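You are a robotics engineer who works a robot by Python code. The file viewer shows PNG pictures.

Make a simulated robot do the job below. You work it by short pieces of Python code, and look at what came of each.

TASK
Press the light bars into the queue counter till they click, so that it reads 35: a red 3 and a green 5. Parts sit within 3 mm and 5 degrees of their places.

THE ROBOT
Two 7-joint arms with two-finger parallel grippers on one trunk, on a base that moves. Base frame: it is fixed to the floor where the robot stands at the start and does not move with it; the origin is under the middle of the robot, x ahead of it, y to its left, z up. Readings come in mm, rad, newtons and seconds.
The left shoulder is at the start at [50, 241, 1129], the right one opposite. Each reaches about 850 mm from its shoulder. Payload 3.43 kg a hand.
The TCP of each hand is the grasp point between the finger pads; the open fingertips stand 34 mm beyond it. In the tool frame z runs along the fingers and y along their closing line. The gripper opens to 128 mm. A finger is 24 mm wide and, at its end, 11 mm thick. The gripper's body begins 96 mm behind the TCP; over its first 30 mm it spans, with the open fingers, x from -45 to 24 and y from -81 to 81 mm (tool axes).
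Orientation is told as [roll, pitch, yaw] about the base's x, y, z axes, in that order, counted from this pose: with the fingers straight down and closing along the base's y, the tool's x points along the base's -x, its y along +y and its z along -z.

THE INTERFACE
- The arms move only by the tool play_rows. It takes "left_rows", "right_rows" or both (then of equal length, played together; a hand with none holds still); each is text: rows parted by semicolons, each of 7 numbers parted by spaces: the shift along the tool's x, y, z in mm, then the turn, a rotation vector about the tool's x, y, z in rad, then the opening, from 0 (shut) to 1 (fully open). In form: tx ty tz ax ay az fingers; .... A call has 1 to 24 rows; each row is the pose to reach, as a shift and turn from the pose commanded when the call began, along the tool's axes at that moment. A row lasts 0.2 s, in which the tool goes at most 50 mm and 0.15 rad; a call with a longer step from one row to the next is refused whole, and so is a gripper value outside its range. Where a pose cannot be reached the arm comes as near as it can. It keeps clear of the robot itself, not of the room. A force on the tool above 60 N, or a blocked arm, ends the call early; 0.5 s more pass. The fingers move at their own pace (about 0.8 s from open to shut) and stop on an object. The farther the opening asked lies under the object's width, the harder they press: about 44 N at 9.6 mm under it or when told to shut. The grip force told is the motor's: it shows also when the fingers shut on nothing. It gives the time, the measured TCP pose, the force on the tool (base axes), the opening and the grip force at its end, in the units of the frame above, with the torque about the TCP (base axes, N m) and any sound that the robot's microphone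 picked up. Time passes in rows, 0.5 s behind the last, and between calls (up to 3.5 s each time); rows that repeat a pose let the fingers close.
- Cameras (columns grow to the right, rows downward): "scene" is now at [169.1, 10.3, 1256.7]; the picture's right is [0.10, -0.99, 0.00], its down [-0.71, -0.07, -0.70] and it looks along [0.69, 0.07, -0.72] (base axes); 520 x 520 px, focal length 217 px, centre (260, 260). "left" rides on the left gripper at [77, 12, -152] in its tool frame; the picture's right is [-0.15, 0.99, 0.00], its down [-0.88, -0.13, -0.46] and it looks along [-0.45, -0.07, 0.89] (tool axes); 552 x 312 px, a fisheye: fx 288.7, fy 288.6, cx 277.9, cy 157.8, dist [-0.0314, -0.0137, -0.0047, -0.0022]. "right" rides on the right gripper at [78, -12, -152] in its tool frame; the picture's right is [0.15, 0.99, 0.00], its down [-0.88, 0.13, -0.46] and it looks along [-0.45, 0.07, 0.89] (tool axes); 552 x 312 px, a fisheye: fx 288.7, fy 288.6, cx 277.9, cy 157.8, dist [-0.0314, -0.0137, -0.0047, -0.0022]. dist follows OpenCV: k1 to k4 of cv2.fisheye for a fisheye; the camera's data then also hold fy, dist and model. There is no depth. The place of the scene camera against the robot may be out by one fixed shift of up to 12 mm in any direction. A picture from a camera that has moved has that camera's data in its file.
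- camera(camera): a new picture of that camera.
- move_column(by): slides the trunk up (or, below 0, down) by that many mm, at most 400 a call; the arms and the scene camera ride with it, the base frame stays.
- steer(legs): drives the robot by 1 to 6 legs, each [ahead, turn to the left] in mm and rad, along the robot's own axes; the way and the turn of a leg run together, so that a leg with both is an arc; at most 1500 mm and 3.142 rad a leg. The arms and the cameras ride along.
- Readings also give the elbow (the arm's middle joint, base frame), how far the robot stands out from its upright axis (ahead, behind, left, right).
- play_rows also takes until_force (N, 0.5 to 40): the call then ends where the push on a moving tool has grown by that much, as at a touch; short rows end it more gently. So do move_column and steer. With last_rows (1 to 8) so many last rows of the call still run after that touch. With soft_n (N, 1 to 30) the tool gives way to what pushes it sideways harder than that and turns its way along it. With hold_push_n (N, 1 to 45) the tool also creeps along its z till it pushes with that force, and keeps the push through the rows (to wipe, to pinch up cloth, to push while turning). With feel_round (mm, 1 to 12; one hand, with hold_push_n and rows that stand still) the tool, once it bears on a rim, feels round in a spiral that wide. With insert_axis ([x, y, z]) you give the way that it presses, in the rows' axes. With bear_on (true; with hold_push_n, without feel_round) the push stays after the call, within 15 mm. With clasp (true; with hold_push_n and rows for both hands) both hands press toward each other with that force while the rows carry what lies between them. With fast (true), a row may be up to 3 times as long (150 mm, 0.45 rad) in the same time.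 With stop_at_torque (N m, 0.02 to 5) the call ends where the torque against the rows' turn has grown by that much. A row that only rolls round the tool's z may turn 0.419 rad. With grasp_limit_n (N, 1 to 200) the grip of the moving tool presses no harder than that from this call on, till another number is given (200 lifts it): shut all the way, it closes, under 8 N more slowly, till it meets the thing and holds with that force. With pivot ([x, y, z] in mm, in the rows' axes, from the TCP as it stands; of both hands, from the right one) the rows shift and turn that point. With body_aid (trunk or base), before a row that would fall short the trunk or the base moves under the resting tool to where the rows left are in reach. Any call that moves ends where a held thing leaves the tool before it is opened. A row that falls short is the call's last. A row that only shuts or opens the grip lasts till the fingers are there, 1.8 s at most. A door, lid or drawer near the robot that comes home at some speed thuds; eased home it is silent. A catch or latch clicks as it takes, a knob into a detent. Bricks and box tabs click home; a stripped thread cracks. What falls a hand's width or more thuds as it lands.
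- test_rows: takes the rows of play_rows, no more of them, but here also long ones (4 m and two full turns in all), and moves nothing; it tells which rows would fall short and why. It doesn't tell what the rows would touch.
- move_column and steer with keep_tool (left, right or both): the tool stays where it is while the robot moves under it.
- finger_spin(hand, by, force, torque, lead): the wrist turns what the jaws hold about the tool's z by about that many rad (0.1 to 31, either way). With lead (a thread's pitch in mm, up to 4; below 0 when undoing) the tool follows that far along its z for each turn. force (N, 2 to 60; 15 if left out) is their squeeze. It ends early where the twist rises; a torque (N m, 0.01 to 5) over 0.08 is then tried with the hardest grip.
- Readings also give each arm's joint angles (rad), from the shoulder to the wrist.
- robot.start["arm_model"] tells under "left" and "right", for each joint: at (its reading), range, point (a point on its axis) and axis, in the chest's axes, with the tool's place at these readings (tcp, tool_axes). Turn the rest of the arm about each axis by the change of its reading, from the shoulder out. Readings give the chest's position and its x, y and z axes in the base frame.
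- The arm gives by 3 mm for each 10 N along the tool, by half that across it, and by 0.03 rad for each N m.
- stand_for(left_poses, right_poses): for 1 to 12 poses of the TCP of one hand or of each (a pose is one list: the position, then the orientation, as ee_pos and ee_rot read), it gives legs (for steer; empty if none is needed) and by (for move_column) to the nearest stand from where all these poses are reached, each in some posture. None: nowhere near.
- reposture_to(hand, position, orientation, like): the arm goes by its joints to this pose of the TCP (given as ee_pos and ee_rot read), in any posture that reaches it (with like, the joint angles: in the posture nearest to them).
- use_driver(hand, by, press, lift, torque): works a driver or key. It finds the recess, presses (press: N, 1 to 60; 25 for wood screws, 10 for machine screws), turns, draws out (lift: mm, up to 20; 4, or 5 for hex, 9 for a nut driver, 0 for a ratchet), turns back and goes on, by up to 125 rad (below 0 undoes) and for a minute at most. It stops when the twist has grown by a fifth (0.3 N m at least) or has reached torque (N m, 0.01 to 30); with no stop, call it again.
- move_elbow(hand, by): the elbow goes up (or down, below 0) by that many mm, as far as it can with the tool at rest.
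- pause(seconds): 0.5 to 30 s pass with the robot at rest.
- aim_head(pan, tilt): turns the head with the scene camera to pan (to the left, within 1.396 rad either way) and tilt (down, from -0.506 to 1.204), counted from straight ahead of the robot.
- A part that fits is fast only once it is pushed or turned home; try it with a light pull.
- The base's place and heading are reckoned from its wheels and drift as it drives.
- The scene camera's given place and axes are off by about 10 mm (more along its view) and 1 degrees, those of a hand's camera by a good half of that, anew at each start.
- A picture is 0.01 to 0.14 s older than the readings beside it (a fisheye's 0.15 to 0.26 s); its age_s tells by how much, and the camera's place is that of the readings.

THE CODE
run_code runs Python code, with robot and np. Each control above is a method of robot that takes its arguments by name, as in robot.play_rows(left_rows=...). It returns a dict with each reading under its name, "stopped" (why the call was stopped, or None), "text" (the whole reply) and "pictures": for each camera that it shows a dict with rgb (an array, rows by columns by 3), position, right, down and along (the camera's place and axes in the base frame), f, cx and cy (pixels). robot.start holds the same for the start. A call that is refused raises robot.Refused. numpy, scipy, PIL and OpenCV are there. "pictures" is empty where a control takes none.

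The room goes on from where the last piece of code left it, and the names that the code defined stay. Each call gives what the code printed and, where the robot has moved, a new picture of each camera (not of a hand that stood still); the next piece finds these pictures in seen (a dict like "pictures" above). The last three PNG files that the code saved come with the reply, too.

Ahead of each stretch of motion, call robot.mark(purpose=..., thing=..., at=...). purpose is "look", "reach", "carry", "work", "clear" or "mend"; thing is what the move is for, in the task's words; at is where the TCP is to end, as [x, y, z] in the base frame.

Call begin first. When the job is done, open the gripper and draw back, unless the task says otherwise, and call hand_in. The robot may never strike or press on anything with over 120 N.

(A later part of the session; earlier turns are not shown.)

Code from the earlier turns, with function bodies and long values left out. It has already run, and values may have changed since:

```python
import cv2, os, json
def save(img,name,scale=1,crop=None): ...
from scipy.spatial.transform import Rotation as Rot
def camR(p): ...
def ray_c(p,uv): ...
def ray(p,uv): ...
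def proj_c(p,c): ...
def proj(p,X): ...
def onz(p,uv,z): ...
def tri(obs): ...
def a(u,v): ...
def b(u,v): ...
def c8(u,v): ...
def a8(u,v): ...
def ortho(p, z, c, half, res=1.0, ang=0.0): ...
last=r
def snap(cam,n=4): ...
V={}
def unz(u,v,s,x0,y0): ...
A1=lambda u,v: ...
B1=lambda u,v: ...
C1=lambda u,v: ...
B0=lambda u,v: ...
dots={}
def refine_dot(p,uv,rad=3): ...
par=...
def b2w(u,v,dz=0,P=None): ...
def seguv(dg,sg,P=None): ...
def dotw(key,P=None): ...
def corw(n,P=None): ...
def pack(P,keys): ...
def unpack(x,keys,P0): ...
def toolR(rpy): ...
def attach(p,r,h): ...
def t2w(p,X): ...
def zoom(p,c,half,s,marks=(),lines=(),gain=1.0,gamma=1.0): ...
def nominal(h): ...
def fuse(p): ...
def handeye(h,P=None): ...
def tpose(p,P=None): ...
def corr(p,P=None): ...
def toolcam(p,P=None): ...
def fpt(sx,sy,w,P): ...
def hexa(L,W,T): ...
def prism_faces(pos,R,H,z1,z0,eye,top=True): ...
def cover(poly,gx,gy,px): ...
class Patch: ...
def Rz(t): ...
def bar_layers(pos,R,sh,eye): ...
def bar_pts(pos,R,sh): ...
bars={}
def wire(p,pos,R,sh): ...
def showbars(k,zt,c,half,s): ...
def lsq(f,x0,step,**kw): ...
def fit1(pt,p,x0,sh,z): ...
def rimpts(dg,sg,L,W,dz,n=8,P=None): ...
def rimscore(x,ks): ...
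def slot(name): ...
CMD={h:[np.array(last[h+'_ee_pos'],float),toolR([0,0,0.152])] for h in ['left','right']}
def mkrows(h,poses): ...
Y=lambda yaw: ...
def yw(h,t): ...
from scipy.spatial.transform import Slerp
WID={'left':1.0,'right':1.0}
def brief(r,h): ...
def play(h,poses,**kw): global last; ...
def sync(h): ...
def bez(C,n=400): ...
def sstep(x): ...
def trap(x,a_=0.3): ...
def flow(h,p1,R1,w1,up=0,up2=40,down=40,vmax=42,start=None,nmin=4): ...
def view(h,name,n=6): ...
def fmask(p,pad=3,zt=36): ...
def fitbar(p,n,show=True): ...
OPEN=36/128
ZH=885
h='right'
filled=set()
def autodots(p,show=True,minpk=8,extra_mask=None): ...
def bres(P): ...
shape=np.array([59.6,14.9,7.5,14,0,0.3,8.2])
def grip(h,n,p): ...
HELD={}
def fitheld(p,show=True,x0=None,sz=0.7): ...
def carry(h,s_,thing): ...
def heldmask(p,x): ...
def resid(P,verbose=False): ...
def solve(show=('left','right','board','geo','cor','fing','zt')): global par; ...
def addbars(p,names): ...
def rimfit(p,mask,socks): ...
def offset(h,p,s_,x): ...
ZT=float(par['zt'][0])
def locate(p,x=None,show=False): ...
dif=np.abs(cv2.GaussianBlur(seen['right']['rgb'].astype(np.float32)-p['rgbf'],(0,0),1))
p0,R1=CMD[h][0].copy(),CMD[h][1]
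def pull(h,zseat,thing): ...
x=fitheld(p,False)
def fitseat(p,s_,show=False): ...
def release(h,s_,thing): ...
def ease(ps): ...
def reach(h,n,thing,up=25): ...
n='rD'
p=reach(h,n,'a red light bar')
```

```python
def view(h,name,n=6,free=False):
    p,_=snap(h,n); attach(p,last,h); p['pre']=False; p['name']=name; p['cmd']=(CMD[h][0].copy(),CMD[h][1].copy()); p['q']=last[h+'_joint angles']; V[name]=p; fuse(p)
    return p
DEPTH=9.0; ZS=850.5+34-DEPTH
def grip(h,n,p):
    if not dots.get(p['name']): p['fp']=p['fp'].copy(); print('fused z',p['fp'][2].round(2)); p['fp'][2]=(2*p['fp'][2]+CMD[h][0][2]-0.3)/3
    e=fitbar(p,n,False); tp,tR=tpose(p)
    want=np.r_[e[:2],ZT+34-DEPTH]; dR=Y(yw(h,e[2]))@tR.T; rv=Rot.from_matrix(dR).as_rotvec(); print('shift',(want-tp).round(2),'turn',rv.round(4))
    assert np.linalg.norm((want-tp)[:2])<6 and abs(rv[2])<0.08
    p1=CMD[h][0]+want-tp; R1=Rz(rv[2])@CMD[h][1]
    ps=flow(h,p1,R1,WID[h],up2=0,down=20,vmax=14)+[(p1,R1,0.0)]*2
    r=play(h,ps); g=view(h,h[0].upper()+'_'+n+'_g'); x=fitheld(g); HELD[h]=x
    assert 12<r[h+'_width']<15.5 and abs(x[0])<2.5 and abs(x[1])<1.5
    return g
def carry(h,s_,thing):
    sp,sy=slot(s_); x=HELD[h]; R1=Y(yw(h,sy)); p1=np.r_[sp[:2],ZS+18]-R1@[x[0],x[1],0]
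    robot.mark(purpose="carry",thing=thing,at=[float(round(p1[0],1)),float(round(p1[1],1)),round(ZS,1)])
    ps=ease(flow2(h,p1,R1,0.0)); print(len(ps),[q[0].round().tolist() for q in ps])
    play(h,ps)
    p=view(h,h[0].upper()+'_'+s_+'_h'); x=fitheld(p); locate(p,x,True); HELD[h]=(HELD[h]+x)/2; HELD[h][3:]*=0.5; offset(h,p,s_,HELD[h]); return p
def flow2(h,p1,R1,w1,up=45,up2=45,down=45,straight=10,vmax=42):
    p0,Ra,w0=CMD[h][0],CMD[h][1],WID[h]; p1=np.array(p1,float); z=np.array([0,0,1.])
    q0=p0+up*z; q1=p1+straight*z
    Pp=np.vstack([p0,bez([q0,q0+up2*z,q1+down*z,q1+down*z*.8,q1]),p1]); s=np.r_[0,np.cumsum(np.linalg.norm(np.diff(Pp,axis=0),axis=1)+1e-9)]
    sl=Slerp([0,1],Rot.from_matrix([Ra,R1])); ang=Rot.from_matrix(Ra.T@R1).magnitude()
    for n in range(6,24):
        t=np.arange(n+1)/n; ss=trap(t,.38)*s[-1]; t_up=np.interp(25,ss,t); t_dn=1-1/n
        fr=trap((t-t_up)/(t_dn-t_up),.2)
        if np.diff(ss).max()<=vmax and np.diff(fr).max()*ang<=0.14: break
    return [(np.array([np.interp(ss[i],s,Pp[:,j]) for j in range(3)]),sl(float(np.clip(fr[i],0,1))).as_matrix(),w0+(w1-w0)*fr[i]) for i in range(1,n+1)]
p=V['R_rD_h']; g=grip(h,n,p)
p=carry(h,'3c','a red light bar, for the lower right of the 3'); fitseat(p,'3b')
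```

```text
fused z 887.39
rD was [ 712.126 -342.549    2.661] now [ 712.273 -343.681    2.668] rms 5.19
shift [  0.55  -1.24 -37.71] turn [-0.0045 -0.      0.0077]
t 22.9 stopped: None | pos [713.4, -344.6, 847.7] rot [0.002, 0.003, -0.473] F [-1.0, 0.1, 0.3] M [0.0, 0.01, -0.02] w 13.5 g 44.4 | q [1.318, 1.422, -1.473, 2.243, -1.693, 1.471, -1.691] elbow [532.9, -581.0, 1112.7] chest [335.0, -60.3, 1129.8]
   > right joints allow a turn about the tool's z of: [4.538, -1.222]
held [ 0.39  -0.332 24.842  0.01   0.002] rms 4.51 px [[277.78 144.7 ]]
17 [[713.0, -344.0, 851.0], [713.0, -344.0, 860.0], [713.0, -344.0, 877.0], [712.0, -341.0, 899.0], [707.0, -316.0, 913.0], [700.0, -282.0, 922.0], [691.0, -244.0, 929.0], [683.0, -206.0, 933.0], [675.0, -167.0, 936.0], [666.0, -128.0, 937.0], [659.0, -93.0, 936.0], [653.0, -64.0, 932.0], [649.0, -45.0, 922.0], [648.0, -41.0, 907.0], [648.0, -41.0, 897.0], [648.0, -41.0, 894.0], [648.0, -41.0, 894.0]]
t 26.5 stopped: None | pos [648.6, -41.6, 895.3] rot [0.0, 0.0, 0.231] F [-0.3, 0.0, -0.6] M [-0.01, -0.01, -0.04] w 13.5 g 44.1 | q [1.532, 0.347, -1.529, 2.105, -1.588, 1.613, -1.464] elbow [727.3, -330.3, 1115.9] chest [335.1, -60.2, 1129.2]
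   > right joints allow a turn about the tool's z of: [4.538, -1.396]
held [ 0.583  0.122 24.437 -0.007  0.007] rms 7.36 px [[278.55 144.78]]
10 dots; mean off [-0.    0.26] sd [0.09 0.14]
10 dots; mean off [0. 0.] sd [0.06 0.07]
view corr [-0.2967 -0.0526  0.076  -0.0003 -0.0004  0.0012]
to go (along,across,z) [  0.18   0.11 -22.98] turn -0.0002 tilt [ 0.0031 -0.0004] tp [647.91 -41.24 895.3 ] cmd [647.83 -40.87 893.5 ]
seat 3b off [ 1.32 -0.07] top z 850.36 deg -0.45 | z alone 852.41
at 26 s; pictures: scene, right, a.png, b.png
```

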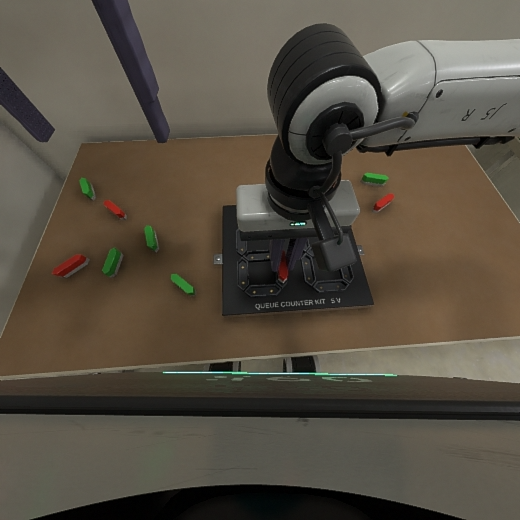

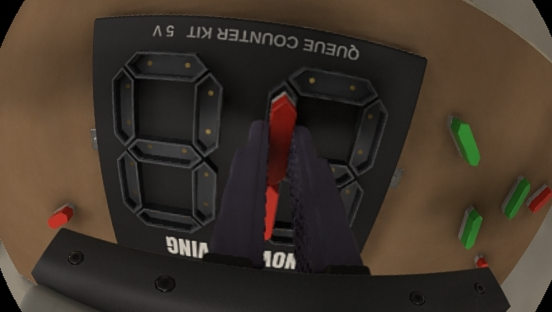

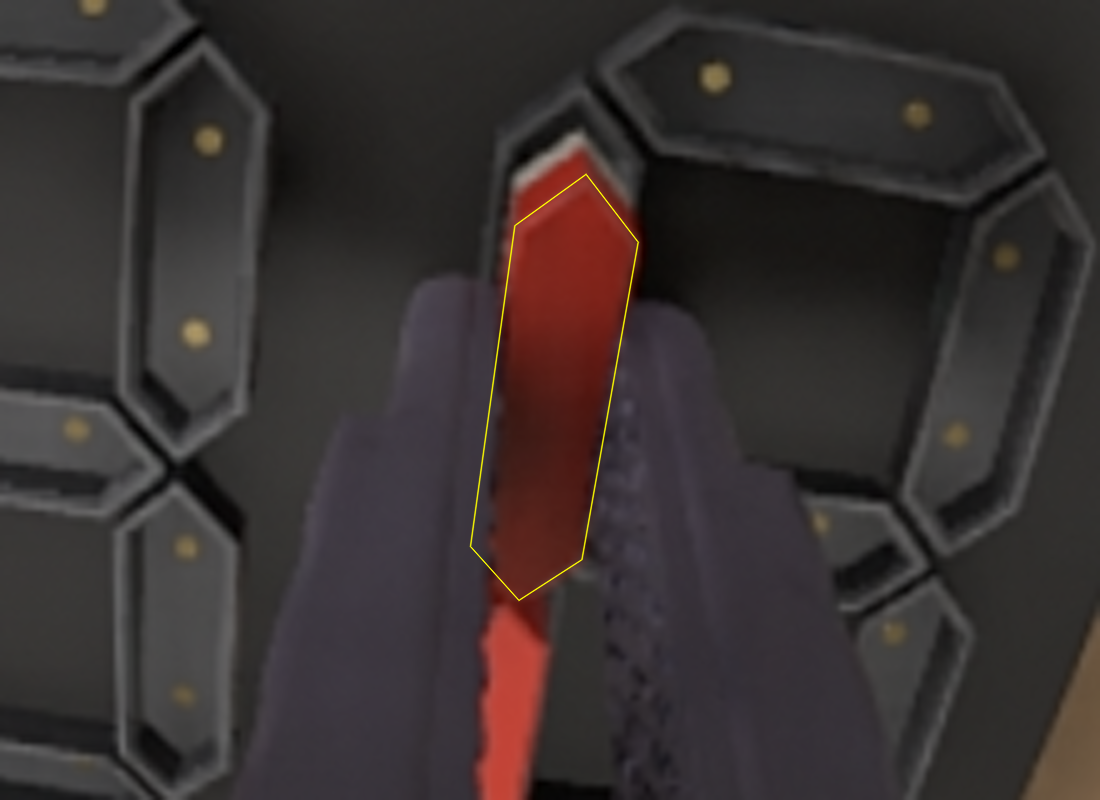

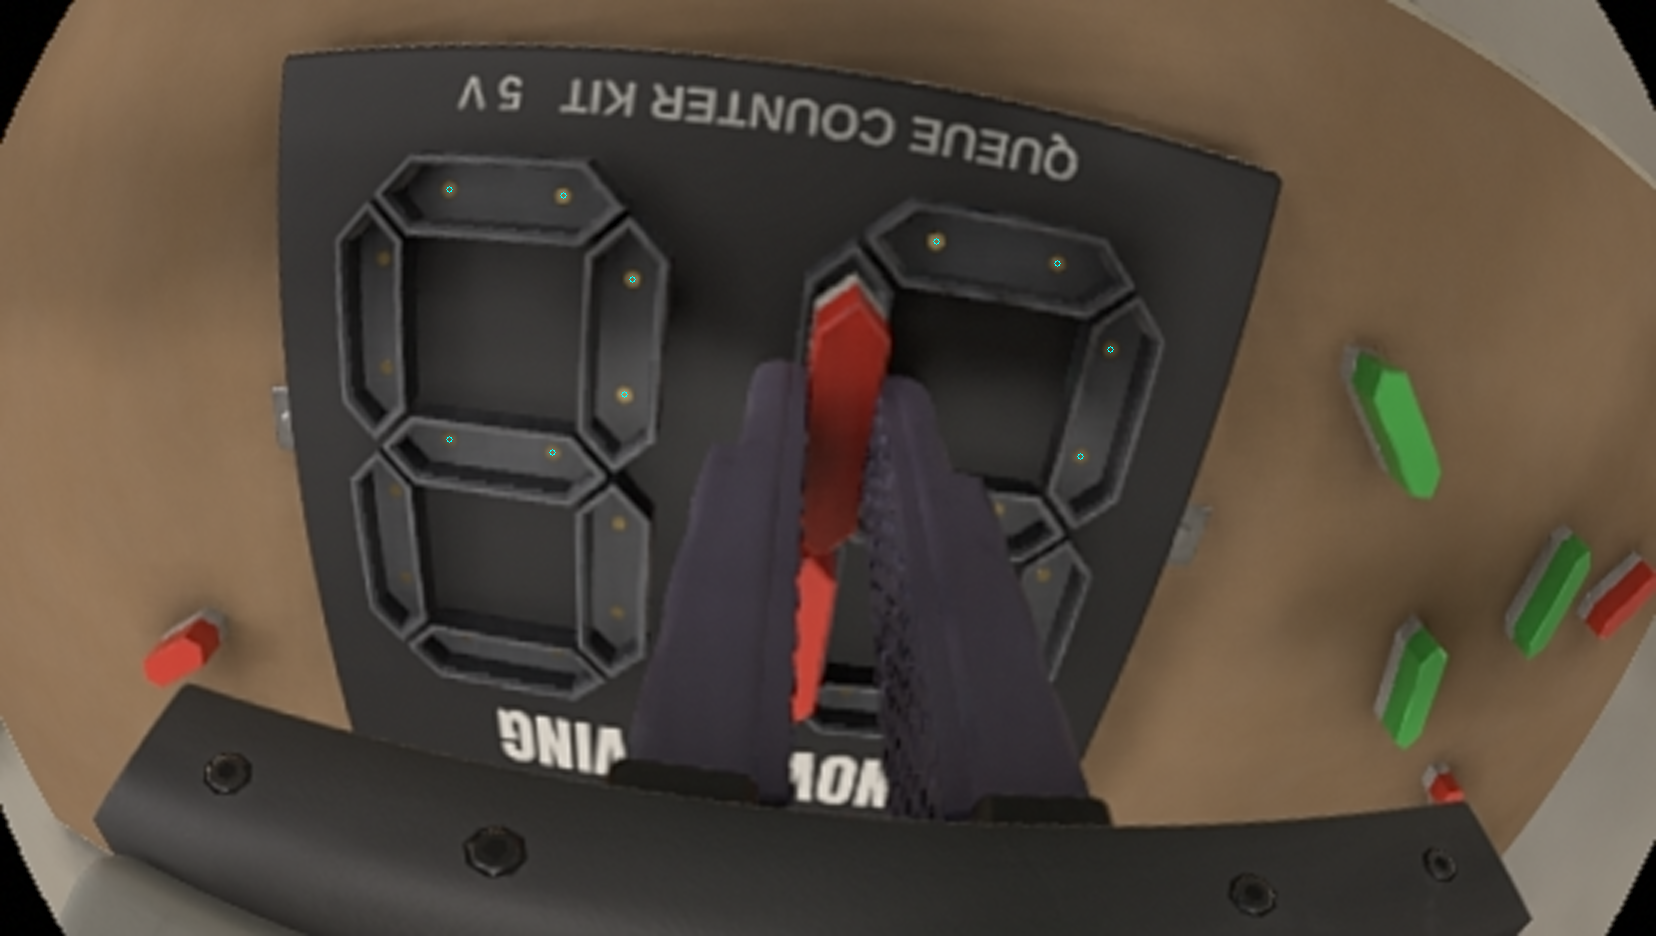

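```python
SNAP={}
def press(h,s_,p,thing,over=14.5):
    x=HELD[h]; d_,da=offset(h,p,s_,x); assert np.hypot(*d_[:2])<3.5 and abs(da)<0.04
    zs=850.3+x[2]; p0=CMD[h][0]+[d_[0],d_[1],0]; R1=Rz(da)@CMD[h][1]
    robot.mark(purpose="work",thing=thing,at=[float(round(p0[0],1)),float(round(p0[1],1)),float(round(zs,1))])
    tot=p0[2]-(zs-over); st=np.array([2.5,3.5,3.5,3.5,3.5,3.5,3.5,3.5,3,2]); fr=np.cumsum(st)/st.sum()
    r=play(h,[(p0-[0,0,tot*f],R1,0) for f in fr],until_force=36)
    if r['stopped']: CMD[h][0][2]=r[h+'_ee_pos'][2]
    q=view(h,h[0].upper()+'_'+s_+'_p'); x2=fitheld(q); locate(q,x2); tp,tR=tpose(q); top=(tp+tR@x[:3])[2]; print('bar top z',top.round(2))
    SNAP[s_]=('heard' in r['text'] and ('snap' in r['text'] or 'click' in r['text']),top)
    return SNAP[s_][0] and top<852 and not r['stopped'],tp[2]
def pull(h,s_,zseat,thing):
    p0,R1=CMD[h][0].copy(),CMD[h][1]; zt_=zseat+3.0
    robot.mark(purpose="work",thing=thing,at=[float(round(p0[0],1)),float(round(p0[1],1)),float(round(zseat,1))])
    r=play(h,[(np.r_[p0[:2],p0[2]+(zt_-p0[2])*f],R1,0) for f in (.5,.9,1)])
    q=view(h,h[0].upper()+'_'+s_+'_u',3); locate(q,HELD[h]); tp,tR=tpose(q); print('rose',(tp[2]-zseat).round(2),'Fz',r[h+'_ft_force'][2])
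    return tp[2]-zseat<1.6 and r[h+'_ft_force'][2]<-1.5 and 'heard' not in r['text']
ok,zs=press(h,'3c',p,'press the red light bar till it clicks'); print(ok)
if ok: ok=pull(h,'3c',zs,'try the red light bar with a light pull'); print(ok)
```

```text
to go (along,across,z) [  0.18   0.11 -22.98] turn -0.0002 tilt [ 0.0031 -0.0004] tp [647.91 -41.24 895.3 ] cmd [647.83 -40.87 893.5 ]
t 28.8 stopped: None | pos [648.4, -40.7, 872.9] rot [0.0, -0.003, 0.232] F [-0.4, -4.7, 28.2] M [-0.16, 0.15, 0.04] w 13.5 g 44.3 | q [1.492, 0.347, -1.571, 2.098, -1.649, 1.585, -1.471] elbow [728.8, -334.4, 1105.1] chest [334.7, -59.3, 1129.2]
   > right joints allow a turn about the tool's z of: [4.538, -1.396]
   > heard: snap
held [ 0.378  0.076 25.006 -0.002 -0.006] rms 7.4 px [[278.42 144.7 ]]
8 dots; mean off [ 1.07 -0.33] sd [0.51 0.13]
8 dots; mean off [0.01 0.  ] sd [0.07 0.05]
view corr [ 0.7785 -0.4826 -0.9899 -0.0017 -0.0008 -0.0019]
bar top z 848.11
True
t 29.8 stopped: None | pos [648.4, -40.5, 875.3] rot [0.001, 0.0, 0.23] F [-0.1, 0.3, -7.5] M [0.03, -0.02, 0.02] w 13.5 g 43.2 | q [1.497, 0.349, -1.566, 2.103, -1.641, 1.588, -1.466] elbow [728.7, -331.8, 1107.9] chest [334.6, -59.4, 1128.6]
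   > right joints allow a turn about the tool's z of: [4.538, -1.396]
8 dots; mean off [0.13 1.47] sd [0.84 0.26]
8 dots; mean off [0. 0.] sd [0.07 0.04]
view corr [-0.3683 -0.219  -2.2449 -0.0013 -0.0002 -0.    ]
rose 0.43 Fz -7.5
True
at 30 s; pictures: scene, right, a.png
```

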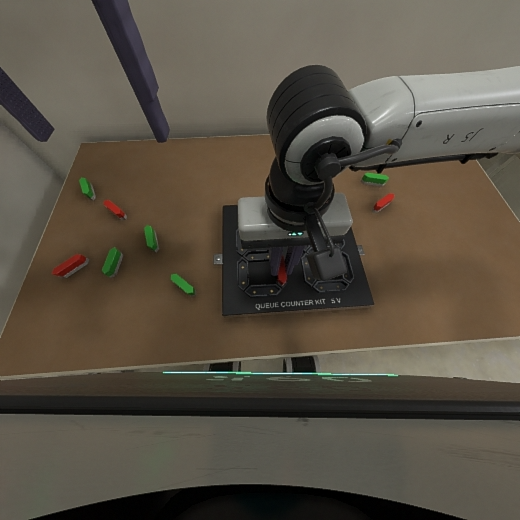

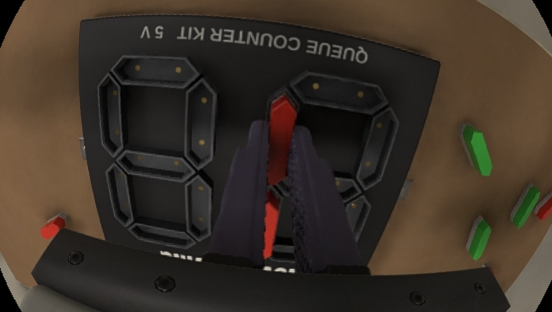

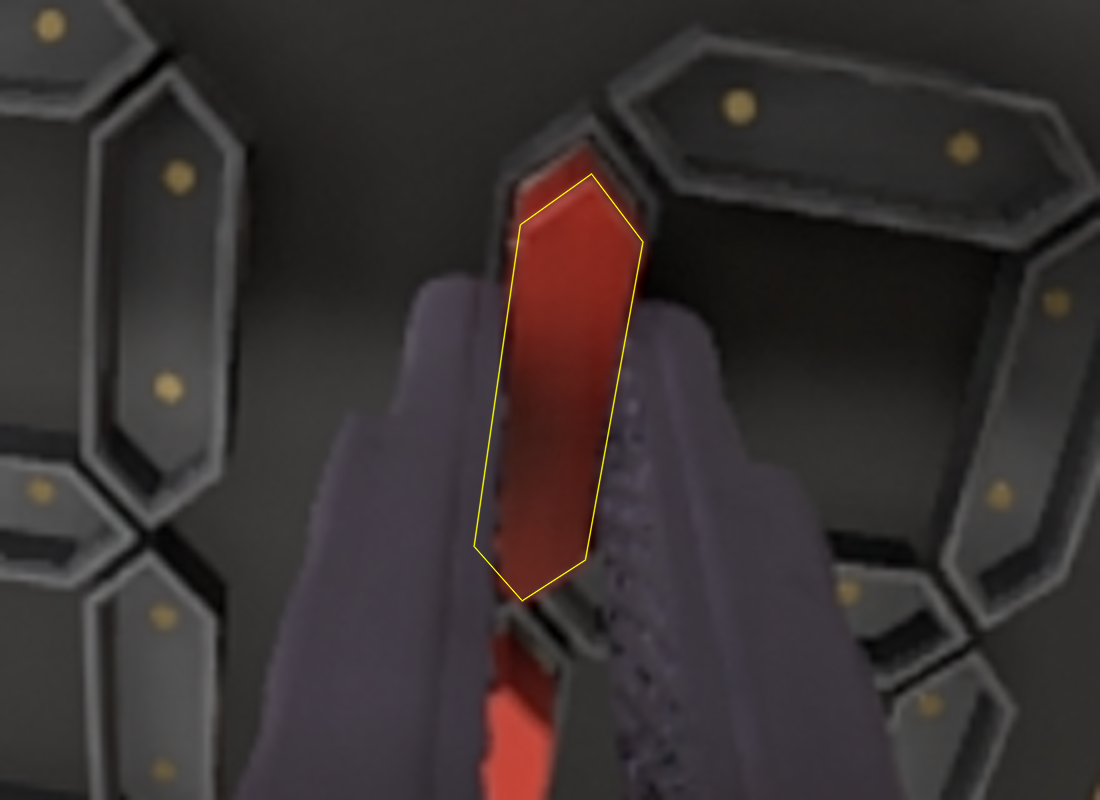

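```python
sp,sy=slot('3d'); bb=bars['rE']
print(robot.test_rows(right_rows=mkrows(h,[(np.r_[bb[:2],930],Y(yw(h,bb[2])),.3),(np.r_[bb[:2],848],Y(yw(h,bb[2])),.3),(np.r_[bb[:2],920],Y(yw(h,bb[2])),.3),(np.r_[sp[:2],935],Y(yw(h,sy)),.3),(np.r_[sp[:2],858],Y(yw(h,sy)),.3)]))['text'])
def grip(h,n,p):
    e=fitbar(p,n,False); tp,tR=tpose(p)
    want=np.r_[e[:2],ZT+34-DEPTH]; dR=Y(yw(h,e[2]))@tR.T; rv=Rot.from_matrix(dR).as_rotvec(); print('shift',(want-tp).round(2),'turn',rv.round(4),'tp-cmd',(tp-CMD[h][0]).round(2))
    assert np.linalg.norm((want-tp)[:2])<6 and abs(rv[2])<0.08
    p1=CMD[h][0]+want-tp; p1[2]=want[2]-0.3*(tp[2]-CMD[h][0][2]); R1=Rz(rv[2])@CMD[h][1]
    ps=flow(h,p1,R1,WID[h],up2=0,down=20,vmax=14)+[(p1,R1,0.0)]
    r=play(h,ps); g=view(h,h[0].upper()+'_'+n+'_g'); x=fitheld(g,x0=[0,0,(2*g['fp'][2]+want[2])/3-ZT,0,0]); HELD[h]=x; print('grip z',g['fp'][2].round(2))
    assert 12<r[h+'_width']<15.5 and abs(x[0])<2.5 and abs(x[1])<1.5 and r[h+'_grasp_force']>25
    return g
p=release(h,'3c','the red light bar in the 3')
save(zoom(p,(278,160),(110,100),5,gamma=.8)[0],'b.png')
assert last[h+'_width']>25
n='rE'; p=reach(h,n,'a red light bar')
```

```text
every row is in reach
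t 30.7 stopped: None | pos [648.5, -40.4, 875.7] rot [0.001, 0.0, 0.23] F [-0.8, 0.2, -0.8] M [-0.02, 0.01, -0.04] w 35.5 g 0.0 | q [1.497, 0.349, -1.566, 2.103, -1.641, 1.588, -1.468] elbow [728.7, -331.8, 1107.9] chest [334.3, -59.5, 1128.8]
   > right joints allow a turn about the tool's z of: [4.538, -1.396]
6 dots; mean off [0.12 1.18] sd [0.33 0.09]
6 dots; mean off [0. 0.] sd [0.07 0.04]
view corr [-0.5432 -0.3051 -0.9704 -0.0007 -0.     -0.0001]
seat 3c off [0.6 0.4] top z 845.79 deg 1.24 | z alone 849.38
15
t 34.0 stopped: None | pos [866.2, -258.9, 886.7] rot [-0.001, 0.004, -0.764] F [0.4, -0.1, 0.6] M [-0.04, 0.0, -0.05] w 35.5 g 0.0 | q [1.501, 0.88, -1.494, 1.63, -1.611, 1.597, -1.48] elbow [664.8, -481.7, 1116.3] chest [334.3, -59.5, 1128.8]
   > right joints allow a turn about the tool's z of: [4.363, -1.396]
rE was [ 866.145 -259.469    2.375] now [ 866.658 -259.317    2.371] rms 5.89
at 34 s; pictures: scene, right, b.png, a.png
```

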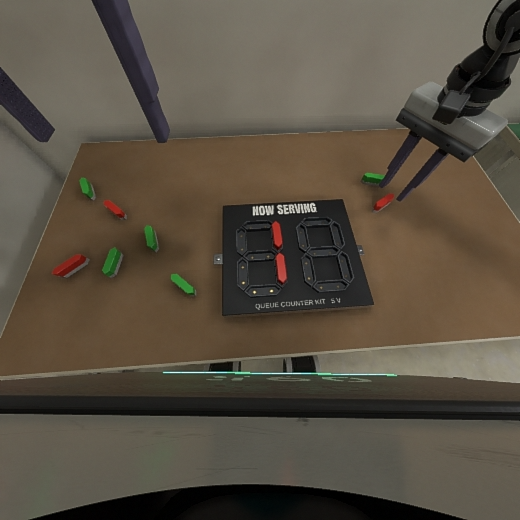

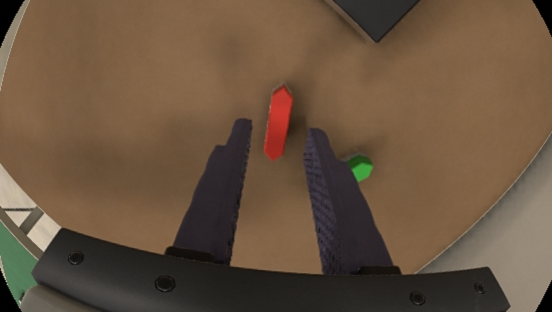

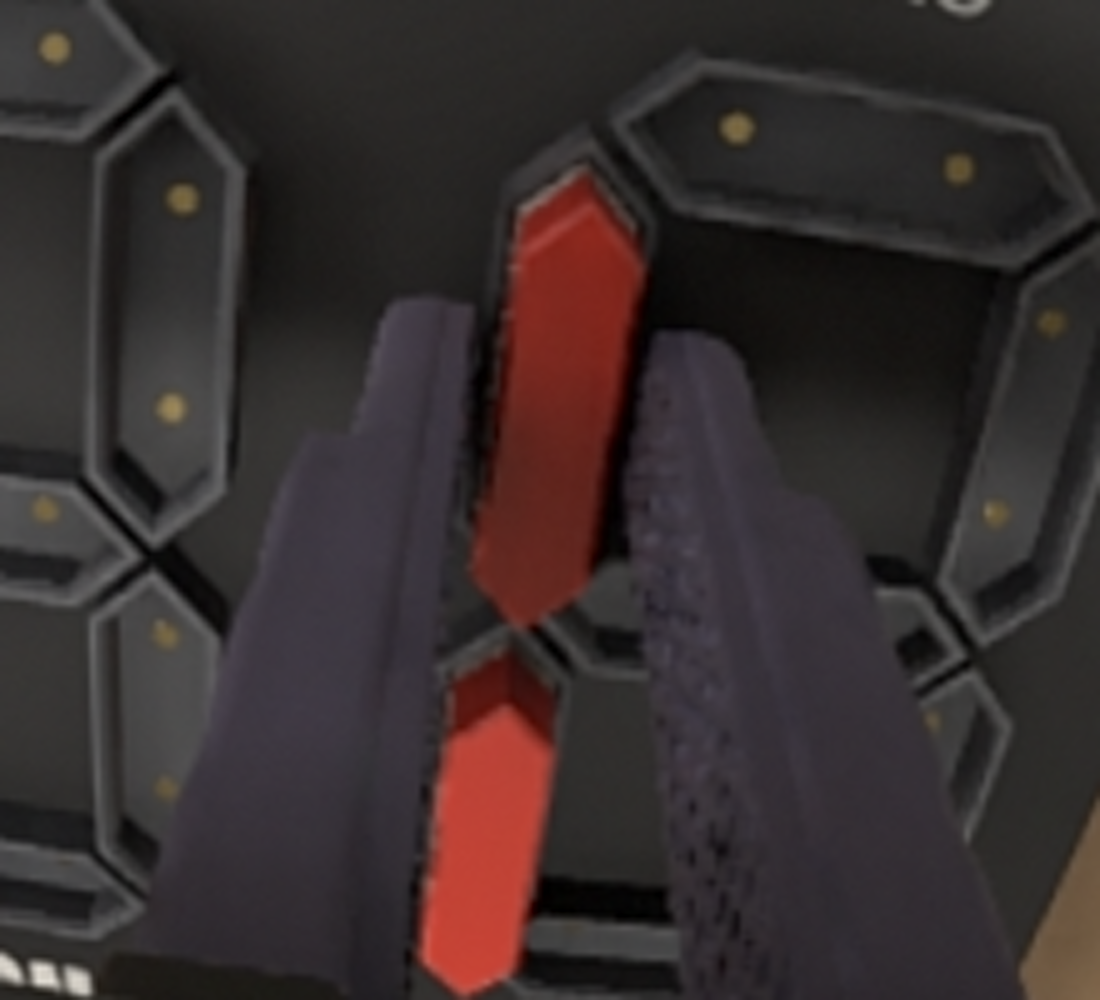

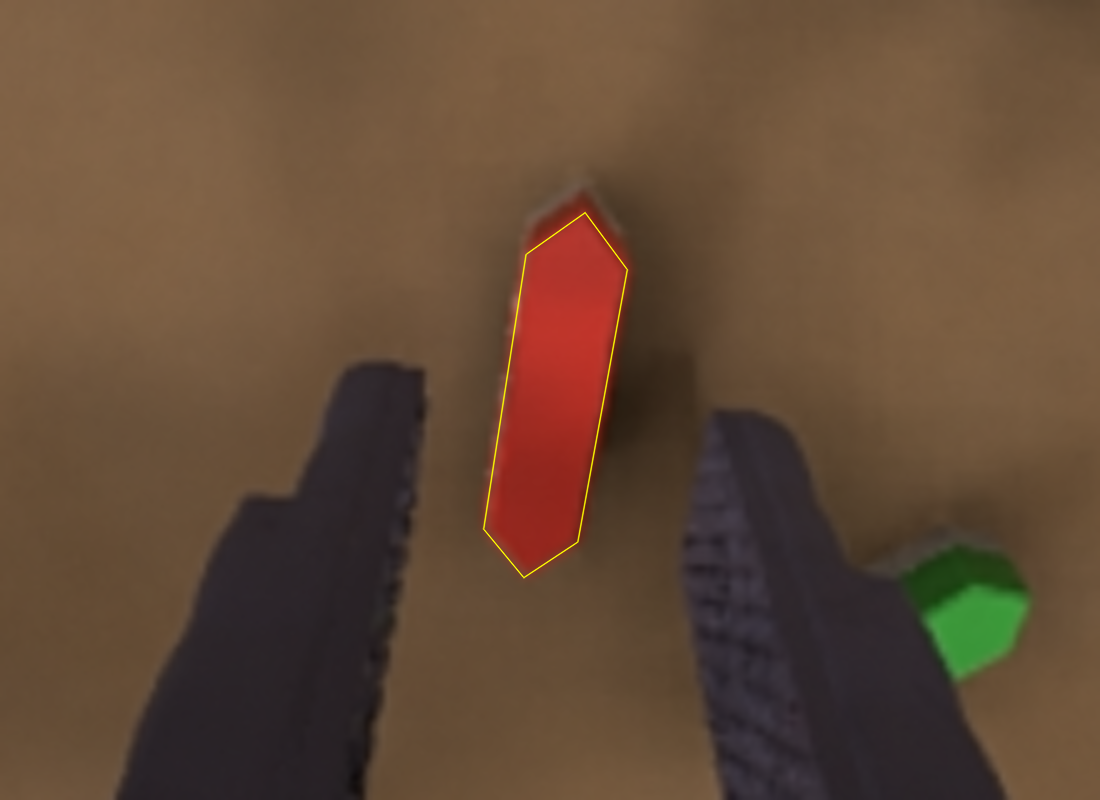

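```python
g=grip(h,n,p)
p=carry(h,'3d','a red light bar, for the bottom of the 3')
```

```text
rE was [ 866.145 -259.469    2.375] now [ 866.658 -259.317    2.371] rms 5.89
shift [  0.7   -0.94 -37.93] turn [-0.0033 -0.0034 -0.0082] tp-cmd [-0.19  1.09  1.72]
t 35.8 stopped: None | pos [868.3, -260.9, 850.2] rot [-0.001, 0.003, -0.77] F [0.6, -0.6, -0.3] M [0.0, -0.02, 0.0] w 13.7 g 44.0 | q [1.436, 0.873, -1.517, 1.609, -1.655, 1.527, -1.484] elbow [664.5, -477.6, 1100.9] chest [334.3, -59.5, 1128.8]
   > right joints allow a turn about the tool's z of: [4.363, -1.396]
held [ 1.352 -0.411 26.294  0.013  0.002] rms 3.61 px [[277.86 142.37]]
grip z 850.67
18 [[867.0, -260.0, 852.0], [867.0, -260.0, 861.0], [867.0, -260.0, 877.0], [865.0, -259.0, 899.0], [846.0, -241.0, 913.0], [821.0, -218.0, 921.0], [791.0, -190.0, 927.0], [761.0, -161.0, 932.0], [730.0, -133.0, 935.0], [700.0, -104.0, 937.0], [670.0, -76.0, 937.0], [644.0, -52.0, 936.0], [623.0, -32.0, 932.0], [608.0, -19.0, 922.0], [605.0, -16.0, 906.0], [605.0, -16.0, 897.0], [605.0, -16.0, 894.0], [605.0, -16.0, 894.0]]
t 39.7 stopped: None | pos [605.1, -16.5, 895.1] rot [-0.001, 0.0, -1.339] F [0.6, 0.0, 0.1] M [0.01, 0.0, -0.01] w 13.7 g 44.1 | q [1.569, 0.215, -1.562, 2.131, -1.567, 1.578, 0.265] elbow [731.6, -288.0, 1129.1] chest [334.3, -59.5, 1128.7]
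   > right joints allow a turn about the tool's z of: [2.618, -3.142]
held [ 2.044 -0.008 24.777 -0.     0.004] rms 5.7 px [[278.69 142.43]]
6 dots; mean off [0.23 0.25] sd [0.14 0.06]
6 dots; mean off [0.01 0.  ] sd [0.08 0.03]
view corr [-0.02    0.1434 -0.5576 -0.0005  0.0006 -0.0014]
to go (along,across,z) [  0.3    0.45 -21.98] turn 0.0031 tilt [ 0.0013 -0.002 ] tp [605.48 -16.4  895.2 ] cmd [605.03 -15.77 893.5 ]
at 40 s; pictures: scene, right, a.png, b.png
```

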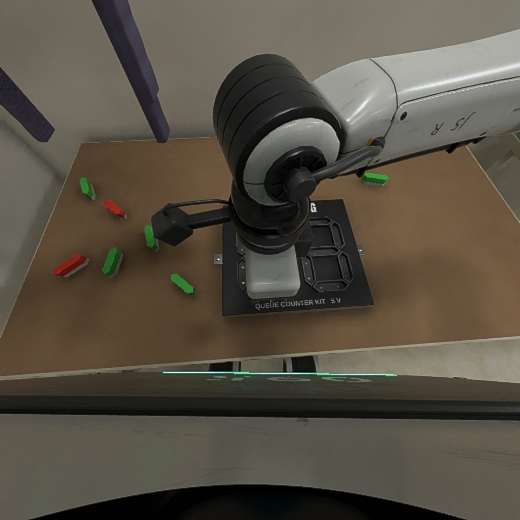

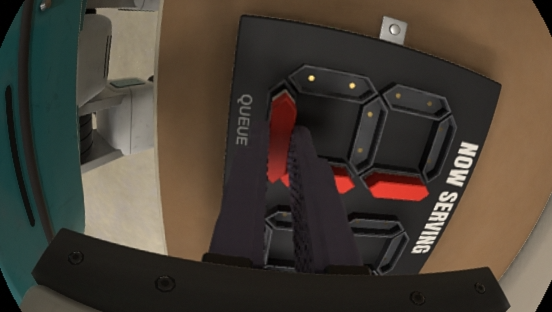

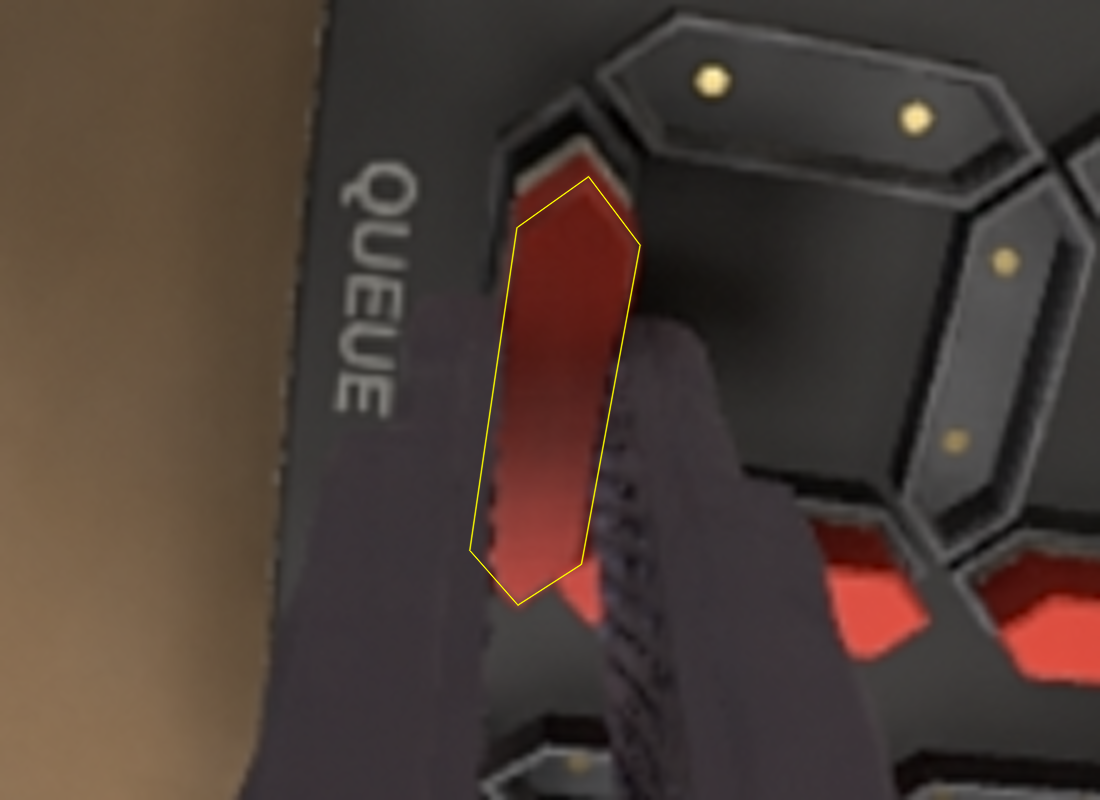

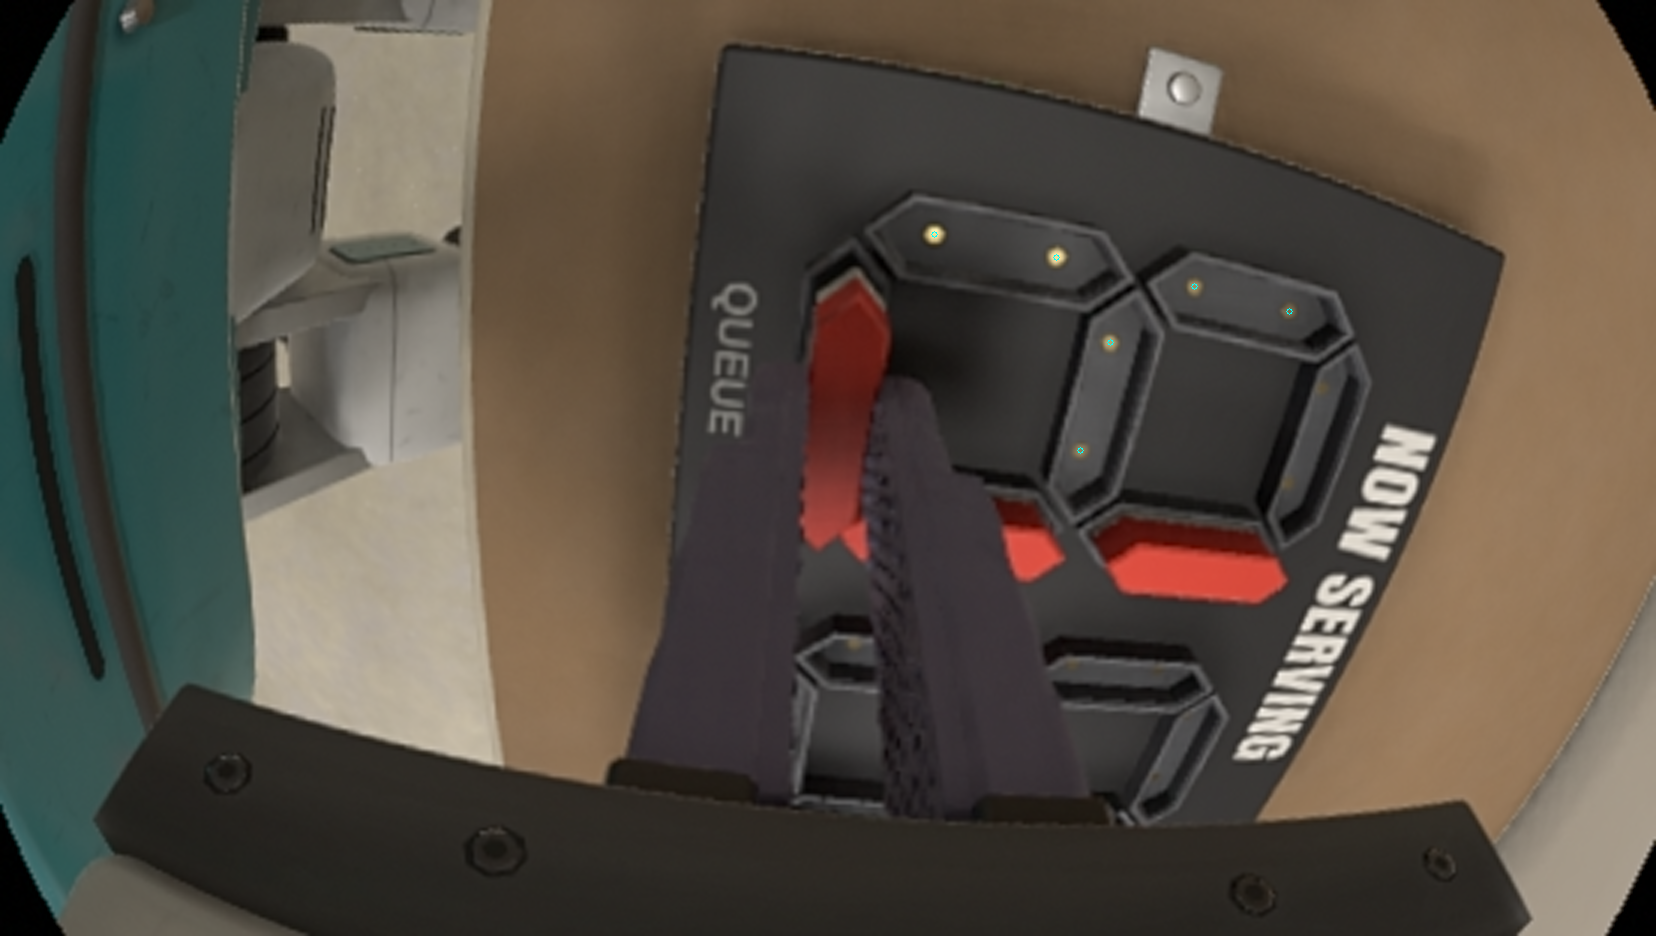

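```python
HELD[h]=np.array([1.35,-0.15,26.3,0.003,0.0])
_fitheld=fitheld
def fitheld(p,show=True,x0=None,sz=0.4):
    if x0 is None: x0=[HELD[p['cam']][0],0,HELD[p['cam']][2],0,0]
    return _fitheld(p,show,x0,sz)
def seat(h,s_,p,col):
    ok,zs=press(h,s_,p,'press the %s light bar till it clicks'%col); assert ok,'no click'
    ok=pull(h,s_,zs,'try the %s light bar with a light pull'%col); assert ok,'pull'
    q=release(h,s_,'the %s light bar in the %s'%(col,s_[0])); save(zoom(q,(278,140),(140,100),4,gamma=.8)[0],'b.png')
    assert last[h+'_width']>25
seat(h,'3d',p,'red')
n='gE'; p=reach(h,n,'a green light bar')
```

```text
to go (along,across,z) [  0.68   0.51 -21.22] turn 0.0031 tilt [ 0.001  -0.0006] tp [605.48 -16.4  895.2 ] cmd [605.03 -15.77 893.5 ]
t 41.9 stopped: None | pos [604.5, -16.2, 876.4] rot [-0.002, 0.003, -1.337] F [-2.6, -5.0, 29.6] M [-0.17, 0.17, 0.01] w 13.7 g 43.6 | q [1.534, 0.211, -1.606, 2.124, -1.621, 1.553, 0.262] elbow [730.3, -287.9, 1114.5] chest [333.2, -60.1, 1129.4]
   > right joints allow a turn about the tool's z of: [2.793, -3.142]
   > heard: snap
held [ 1.58   0.062 26.296  0.001  0.002] rms 5.14 px [[278.66 142.14]]
6 dots; mean off [ 0.37 -0.08] sd [0.08 0.02]
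6 dots; mean off [ 0. -0.] sd [0.06 0.04]
view corr [-0.0858 -0.1339 -0.212  -0.0009  0.0007 -0.0006]
bar top z 848.9
t 42.9 stopped: None | pos [604.2, -15.6, 876.8] rot [-0.007, -0.002, -1.337] F [-3.1, 0.4, -6.7] M [-0.02, 0.11, 0.02] w 13.7 g 44.1 | q [1.539, 0.211, -1.599, 2.126, -1.611, 1.557, 0.264] elbow [730.3, -288.4, 1117.8] chest [333.0, -60.0, 1128.9]
   > right joints allow a turn about the tool's z of: [2.793, -3.142]
6 dots; mean off [0.06 1.5 ] sd [0.38 0.17]
6 dots; mean off [0. 0.] sd [0.04 0.02]
view corr [ 0.2896  0.8433 -1.9059 -0.0003  0.001  -0.0019]
rose 0.73 Fz -6.7
t 43.8 stopped: None | pos [604.5, -15.5, 877.2] rot [-0.007, -0.002, -1.337] F [0.3, 1.1, -0.2] M [0.0, 0.02, -0.03] w 35.9 g 0.1 | q [1.538, 0.211, -1.597, 2.126, -1.611, 1.557, 0.262] elbow [730.3, -288.4, 1117.8] chest [333.0, -60.1, 1129.2]
   > right joints allow a turn about the tool's z of: [2.793, -3.142]
5 dots; mean off [-0.26  0.79] sd [0.26 0.09]
5 dots; mean off [0. 0.] sd [0.06 0.04]
view corr [ 0.2685  0.6431 -0.8329 -0.0002  0.001  -0.0019]
seat 3d off [-4.72 -0.59] top z 843.68 deg -0.74 | z alone 851.32
19
t 47.7 stopped: None | pos [939.6, -244.4, 885.1] rot [-0.002, 0.002, -1.614] F [-0.2, -0.4, -0.8] M [-0.01, 0.0, 0.01] w 35.9 g 0.0 | q [1.522, 0.665, -1.508, 1.227, -1.614, 1.59, -0.815] elbow [699.8, -423.2, 1121.3] chest [333.0, -60.2, 1129.2]
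   > right joints allow a turn about the tool's z of: [3.84, -2.094]
gE was [ 939.145 -243.497    1.527] now [ 939.839 -243.594    1.521] rms 4.46
at 48 s; pictures: scene, right, b.png, a.png
```

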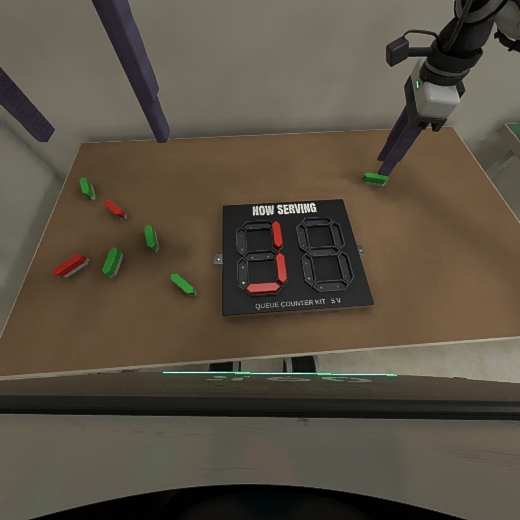

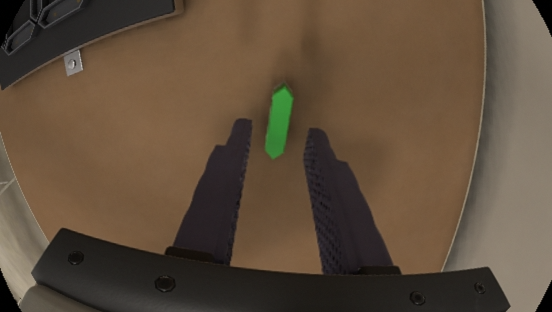

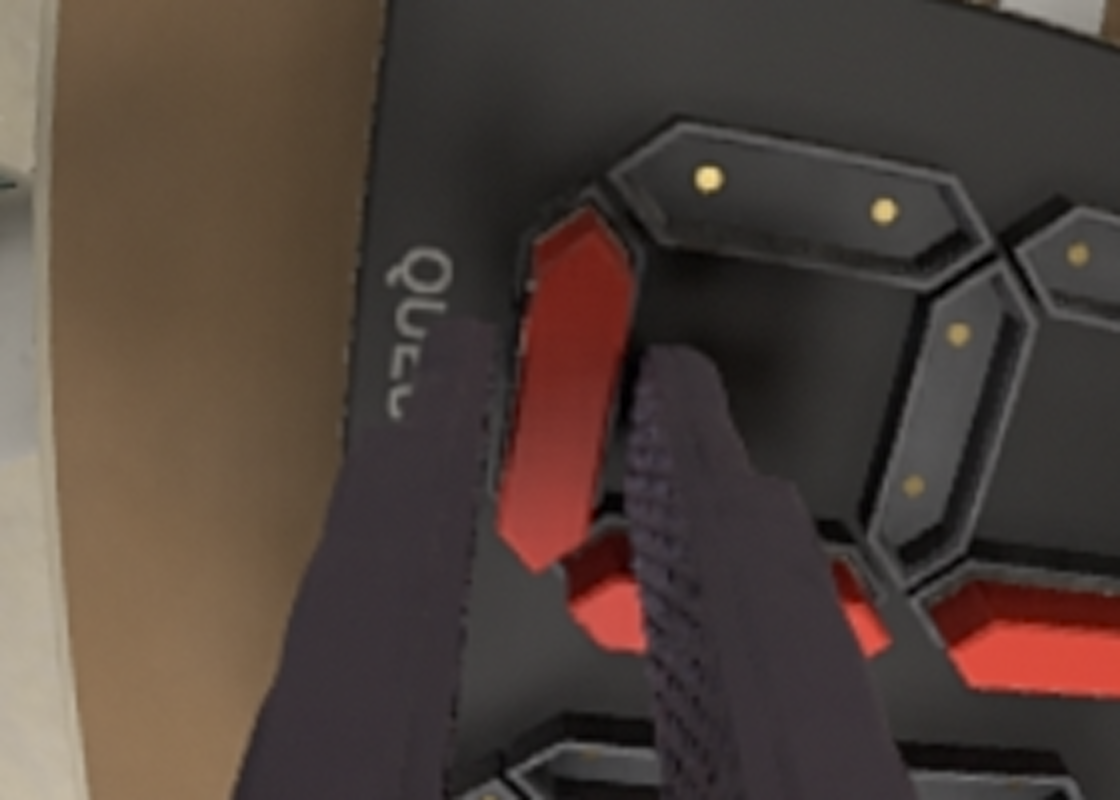

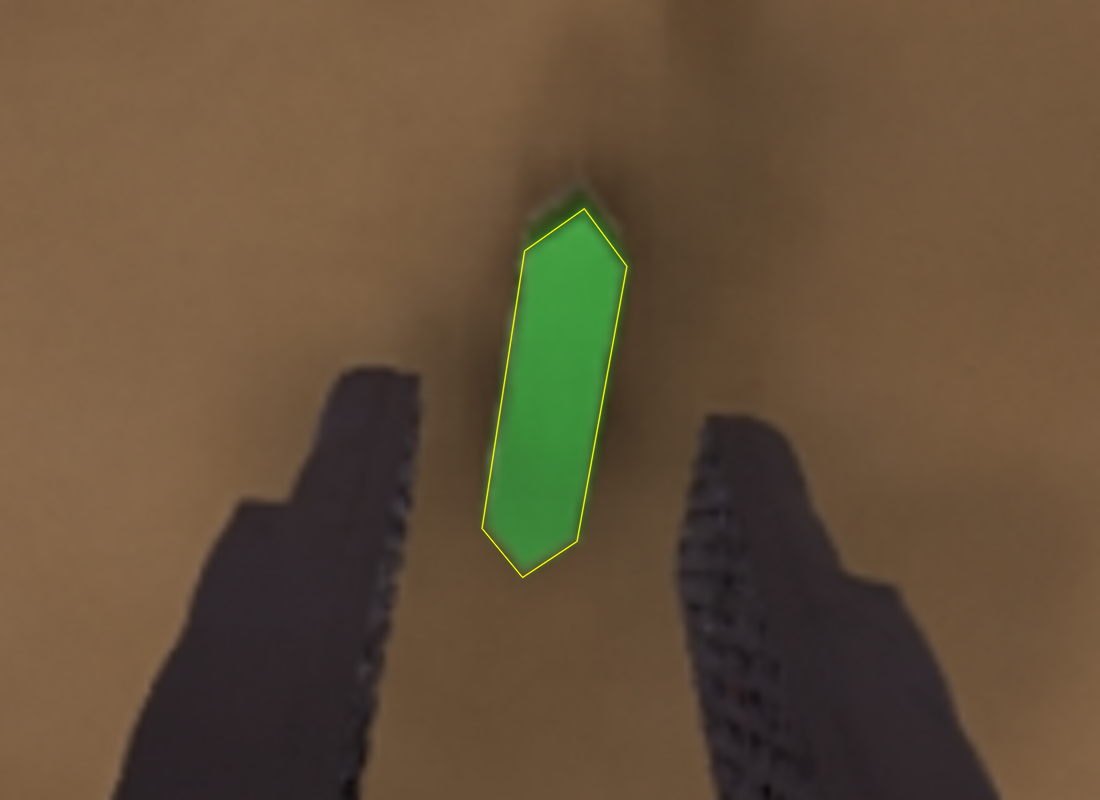

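```python
g=grip(h,n,p)
p=carry(h,'5a','a green light bar, for the top of the 5')
```

```text
gE was [ 939.145 -243.497    1.527] now [ 939.839 -243.594    1.521] rms 4.46
shift [  0.01   0.44 -36.41] turn [-0.0025 -0.002  -0.0067] tp-cmd [ 0.68 -0.53  0.19]
t 49.6 stopped: None | pos [940.5, -243.4, 849.1] rot [-0.004, -0.001, -1.624] F [0.3, 0.2, -0.3] M [0.0, 0.01, -0.01] w 13.8 g 43.8 | q [1.461, 0.658, -1.524, 1.215, -1.642, 1.525, -0.81] elbow [699.7, -424.6, 1102.2] chest [333.0, -60.1, 1129.2]
   > right joints allow a turn about the tool's z of: [3.84, -2.094]
held [ 0.099 -0.214 25.292 -0.005  0.006] rms 3.16 px [[277.9  144.85]]
grip z 849.24
13 [[939.0, -243.0, 853.0], [939.0, -243.0, 867.0], [939.0, -243.0, 889.0], [926.0, -232.0, 913.0], [898.0, -208.0, 926.0], [867.0, -182.0, 933.0], [835.0, -156.0, 937.0], [805.0, -131.0, 937.0], [782.0, -111.0, 930.0], [773.0, -104.0, 911.0], [773.0, -104.0, 898.0], [773.0, -104.0, 894.0], [773.0, -104.0, 894.0]]
t 52.3 stopped: None | pos [773.8, -104.8, 895.6] rot [-0.003, -0.005, -1.343] F [-0.3, 0.3, -0.8] M [-0.01, -0.01, 0.0] w 13.8 g 43.6 | q [1.539, 0.567, -1.524, 1.847, -1.588, 1.611, -0.37] elbow [711.7, -395.9, 1116.3] chest [335.4, -59.0, 1127.9]
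   > right joints allow a turn about the tool's z of: [3.316, -2.618]
held [ 0.364 -0.172 25.121 -0.009  0.012] rms 6.04 px [[278.03 144.59]]
9 dots; mean off [ 0.79 -0.38] sd [0.45 0.48]
9 dots; mean off [0. 0.] sd [0.07 0.05]
view corr [0.0746 0.6588 2.9085 0.0003 0.0005 0.0013]
to go (along,across,z) [ -0.14   0.87 -25.74] turn -0.0013 tilt [ 0.0015 -0.0002] tp [ 774.09 -103.68  898.63] cmd [ 773.22 -103.99  893.5 ]
at 52 s; pictures: scene, right, a.png, b.png
```

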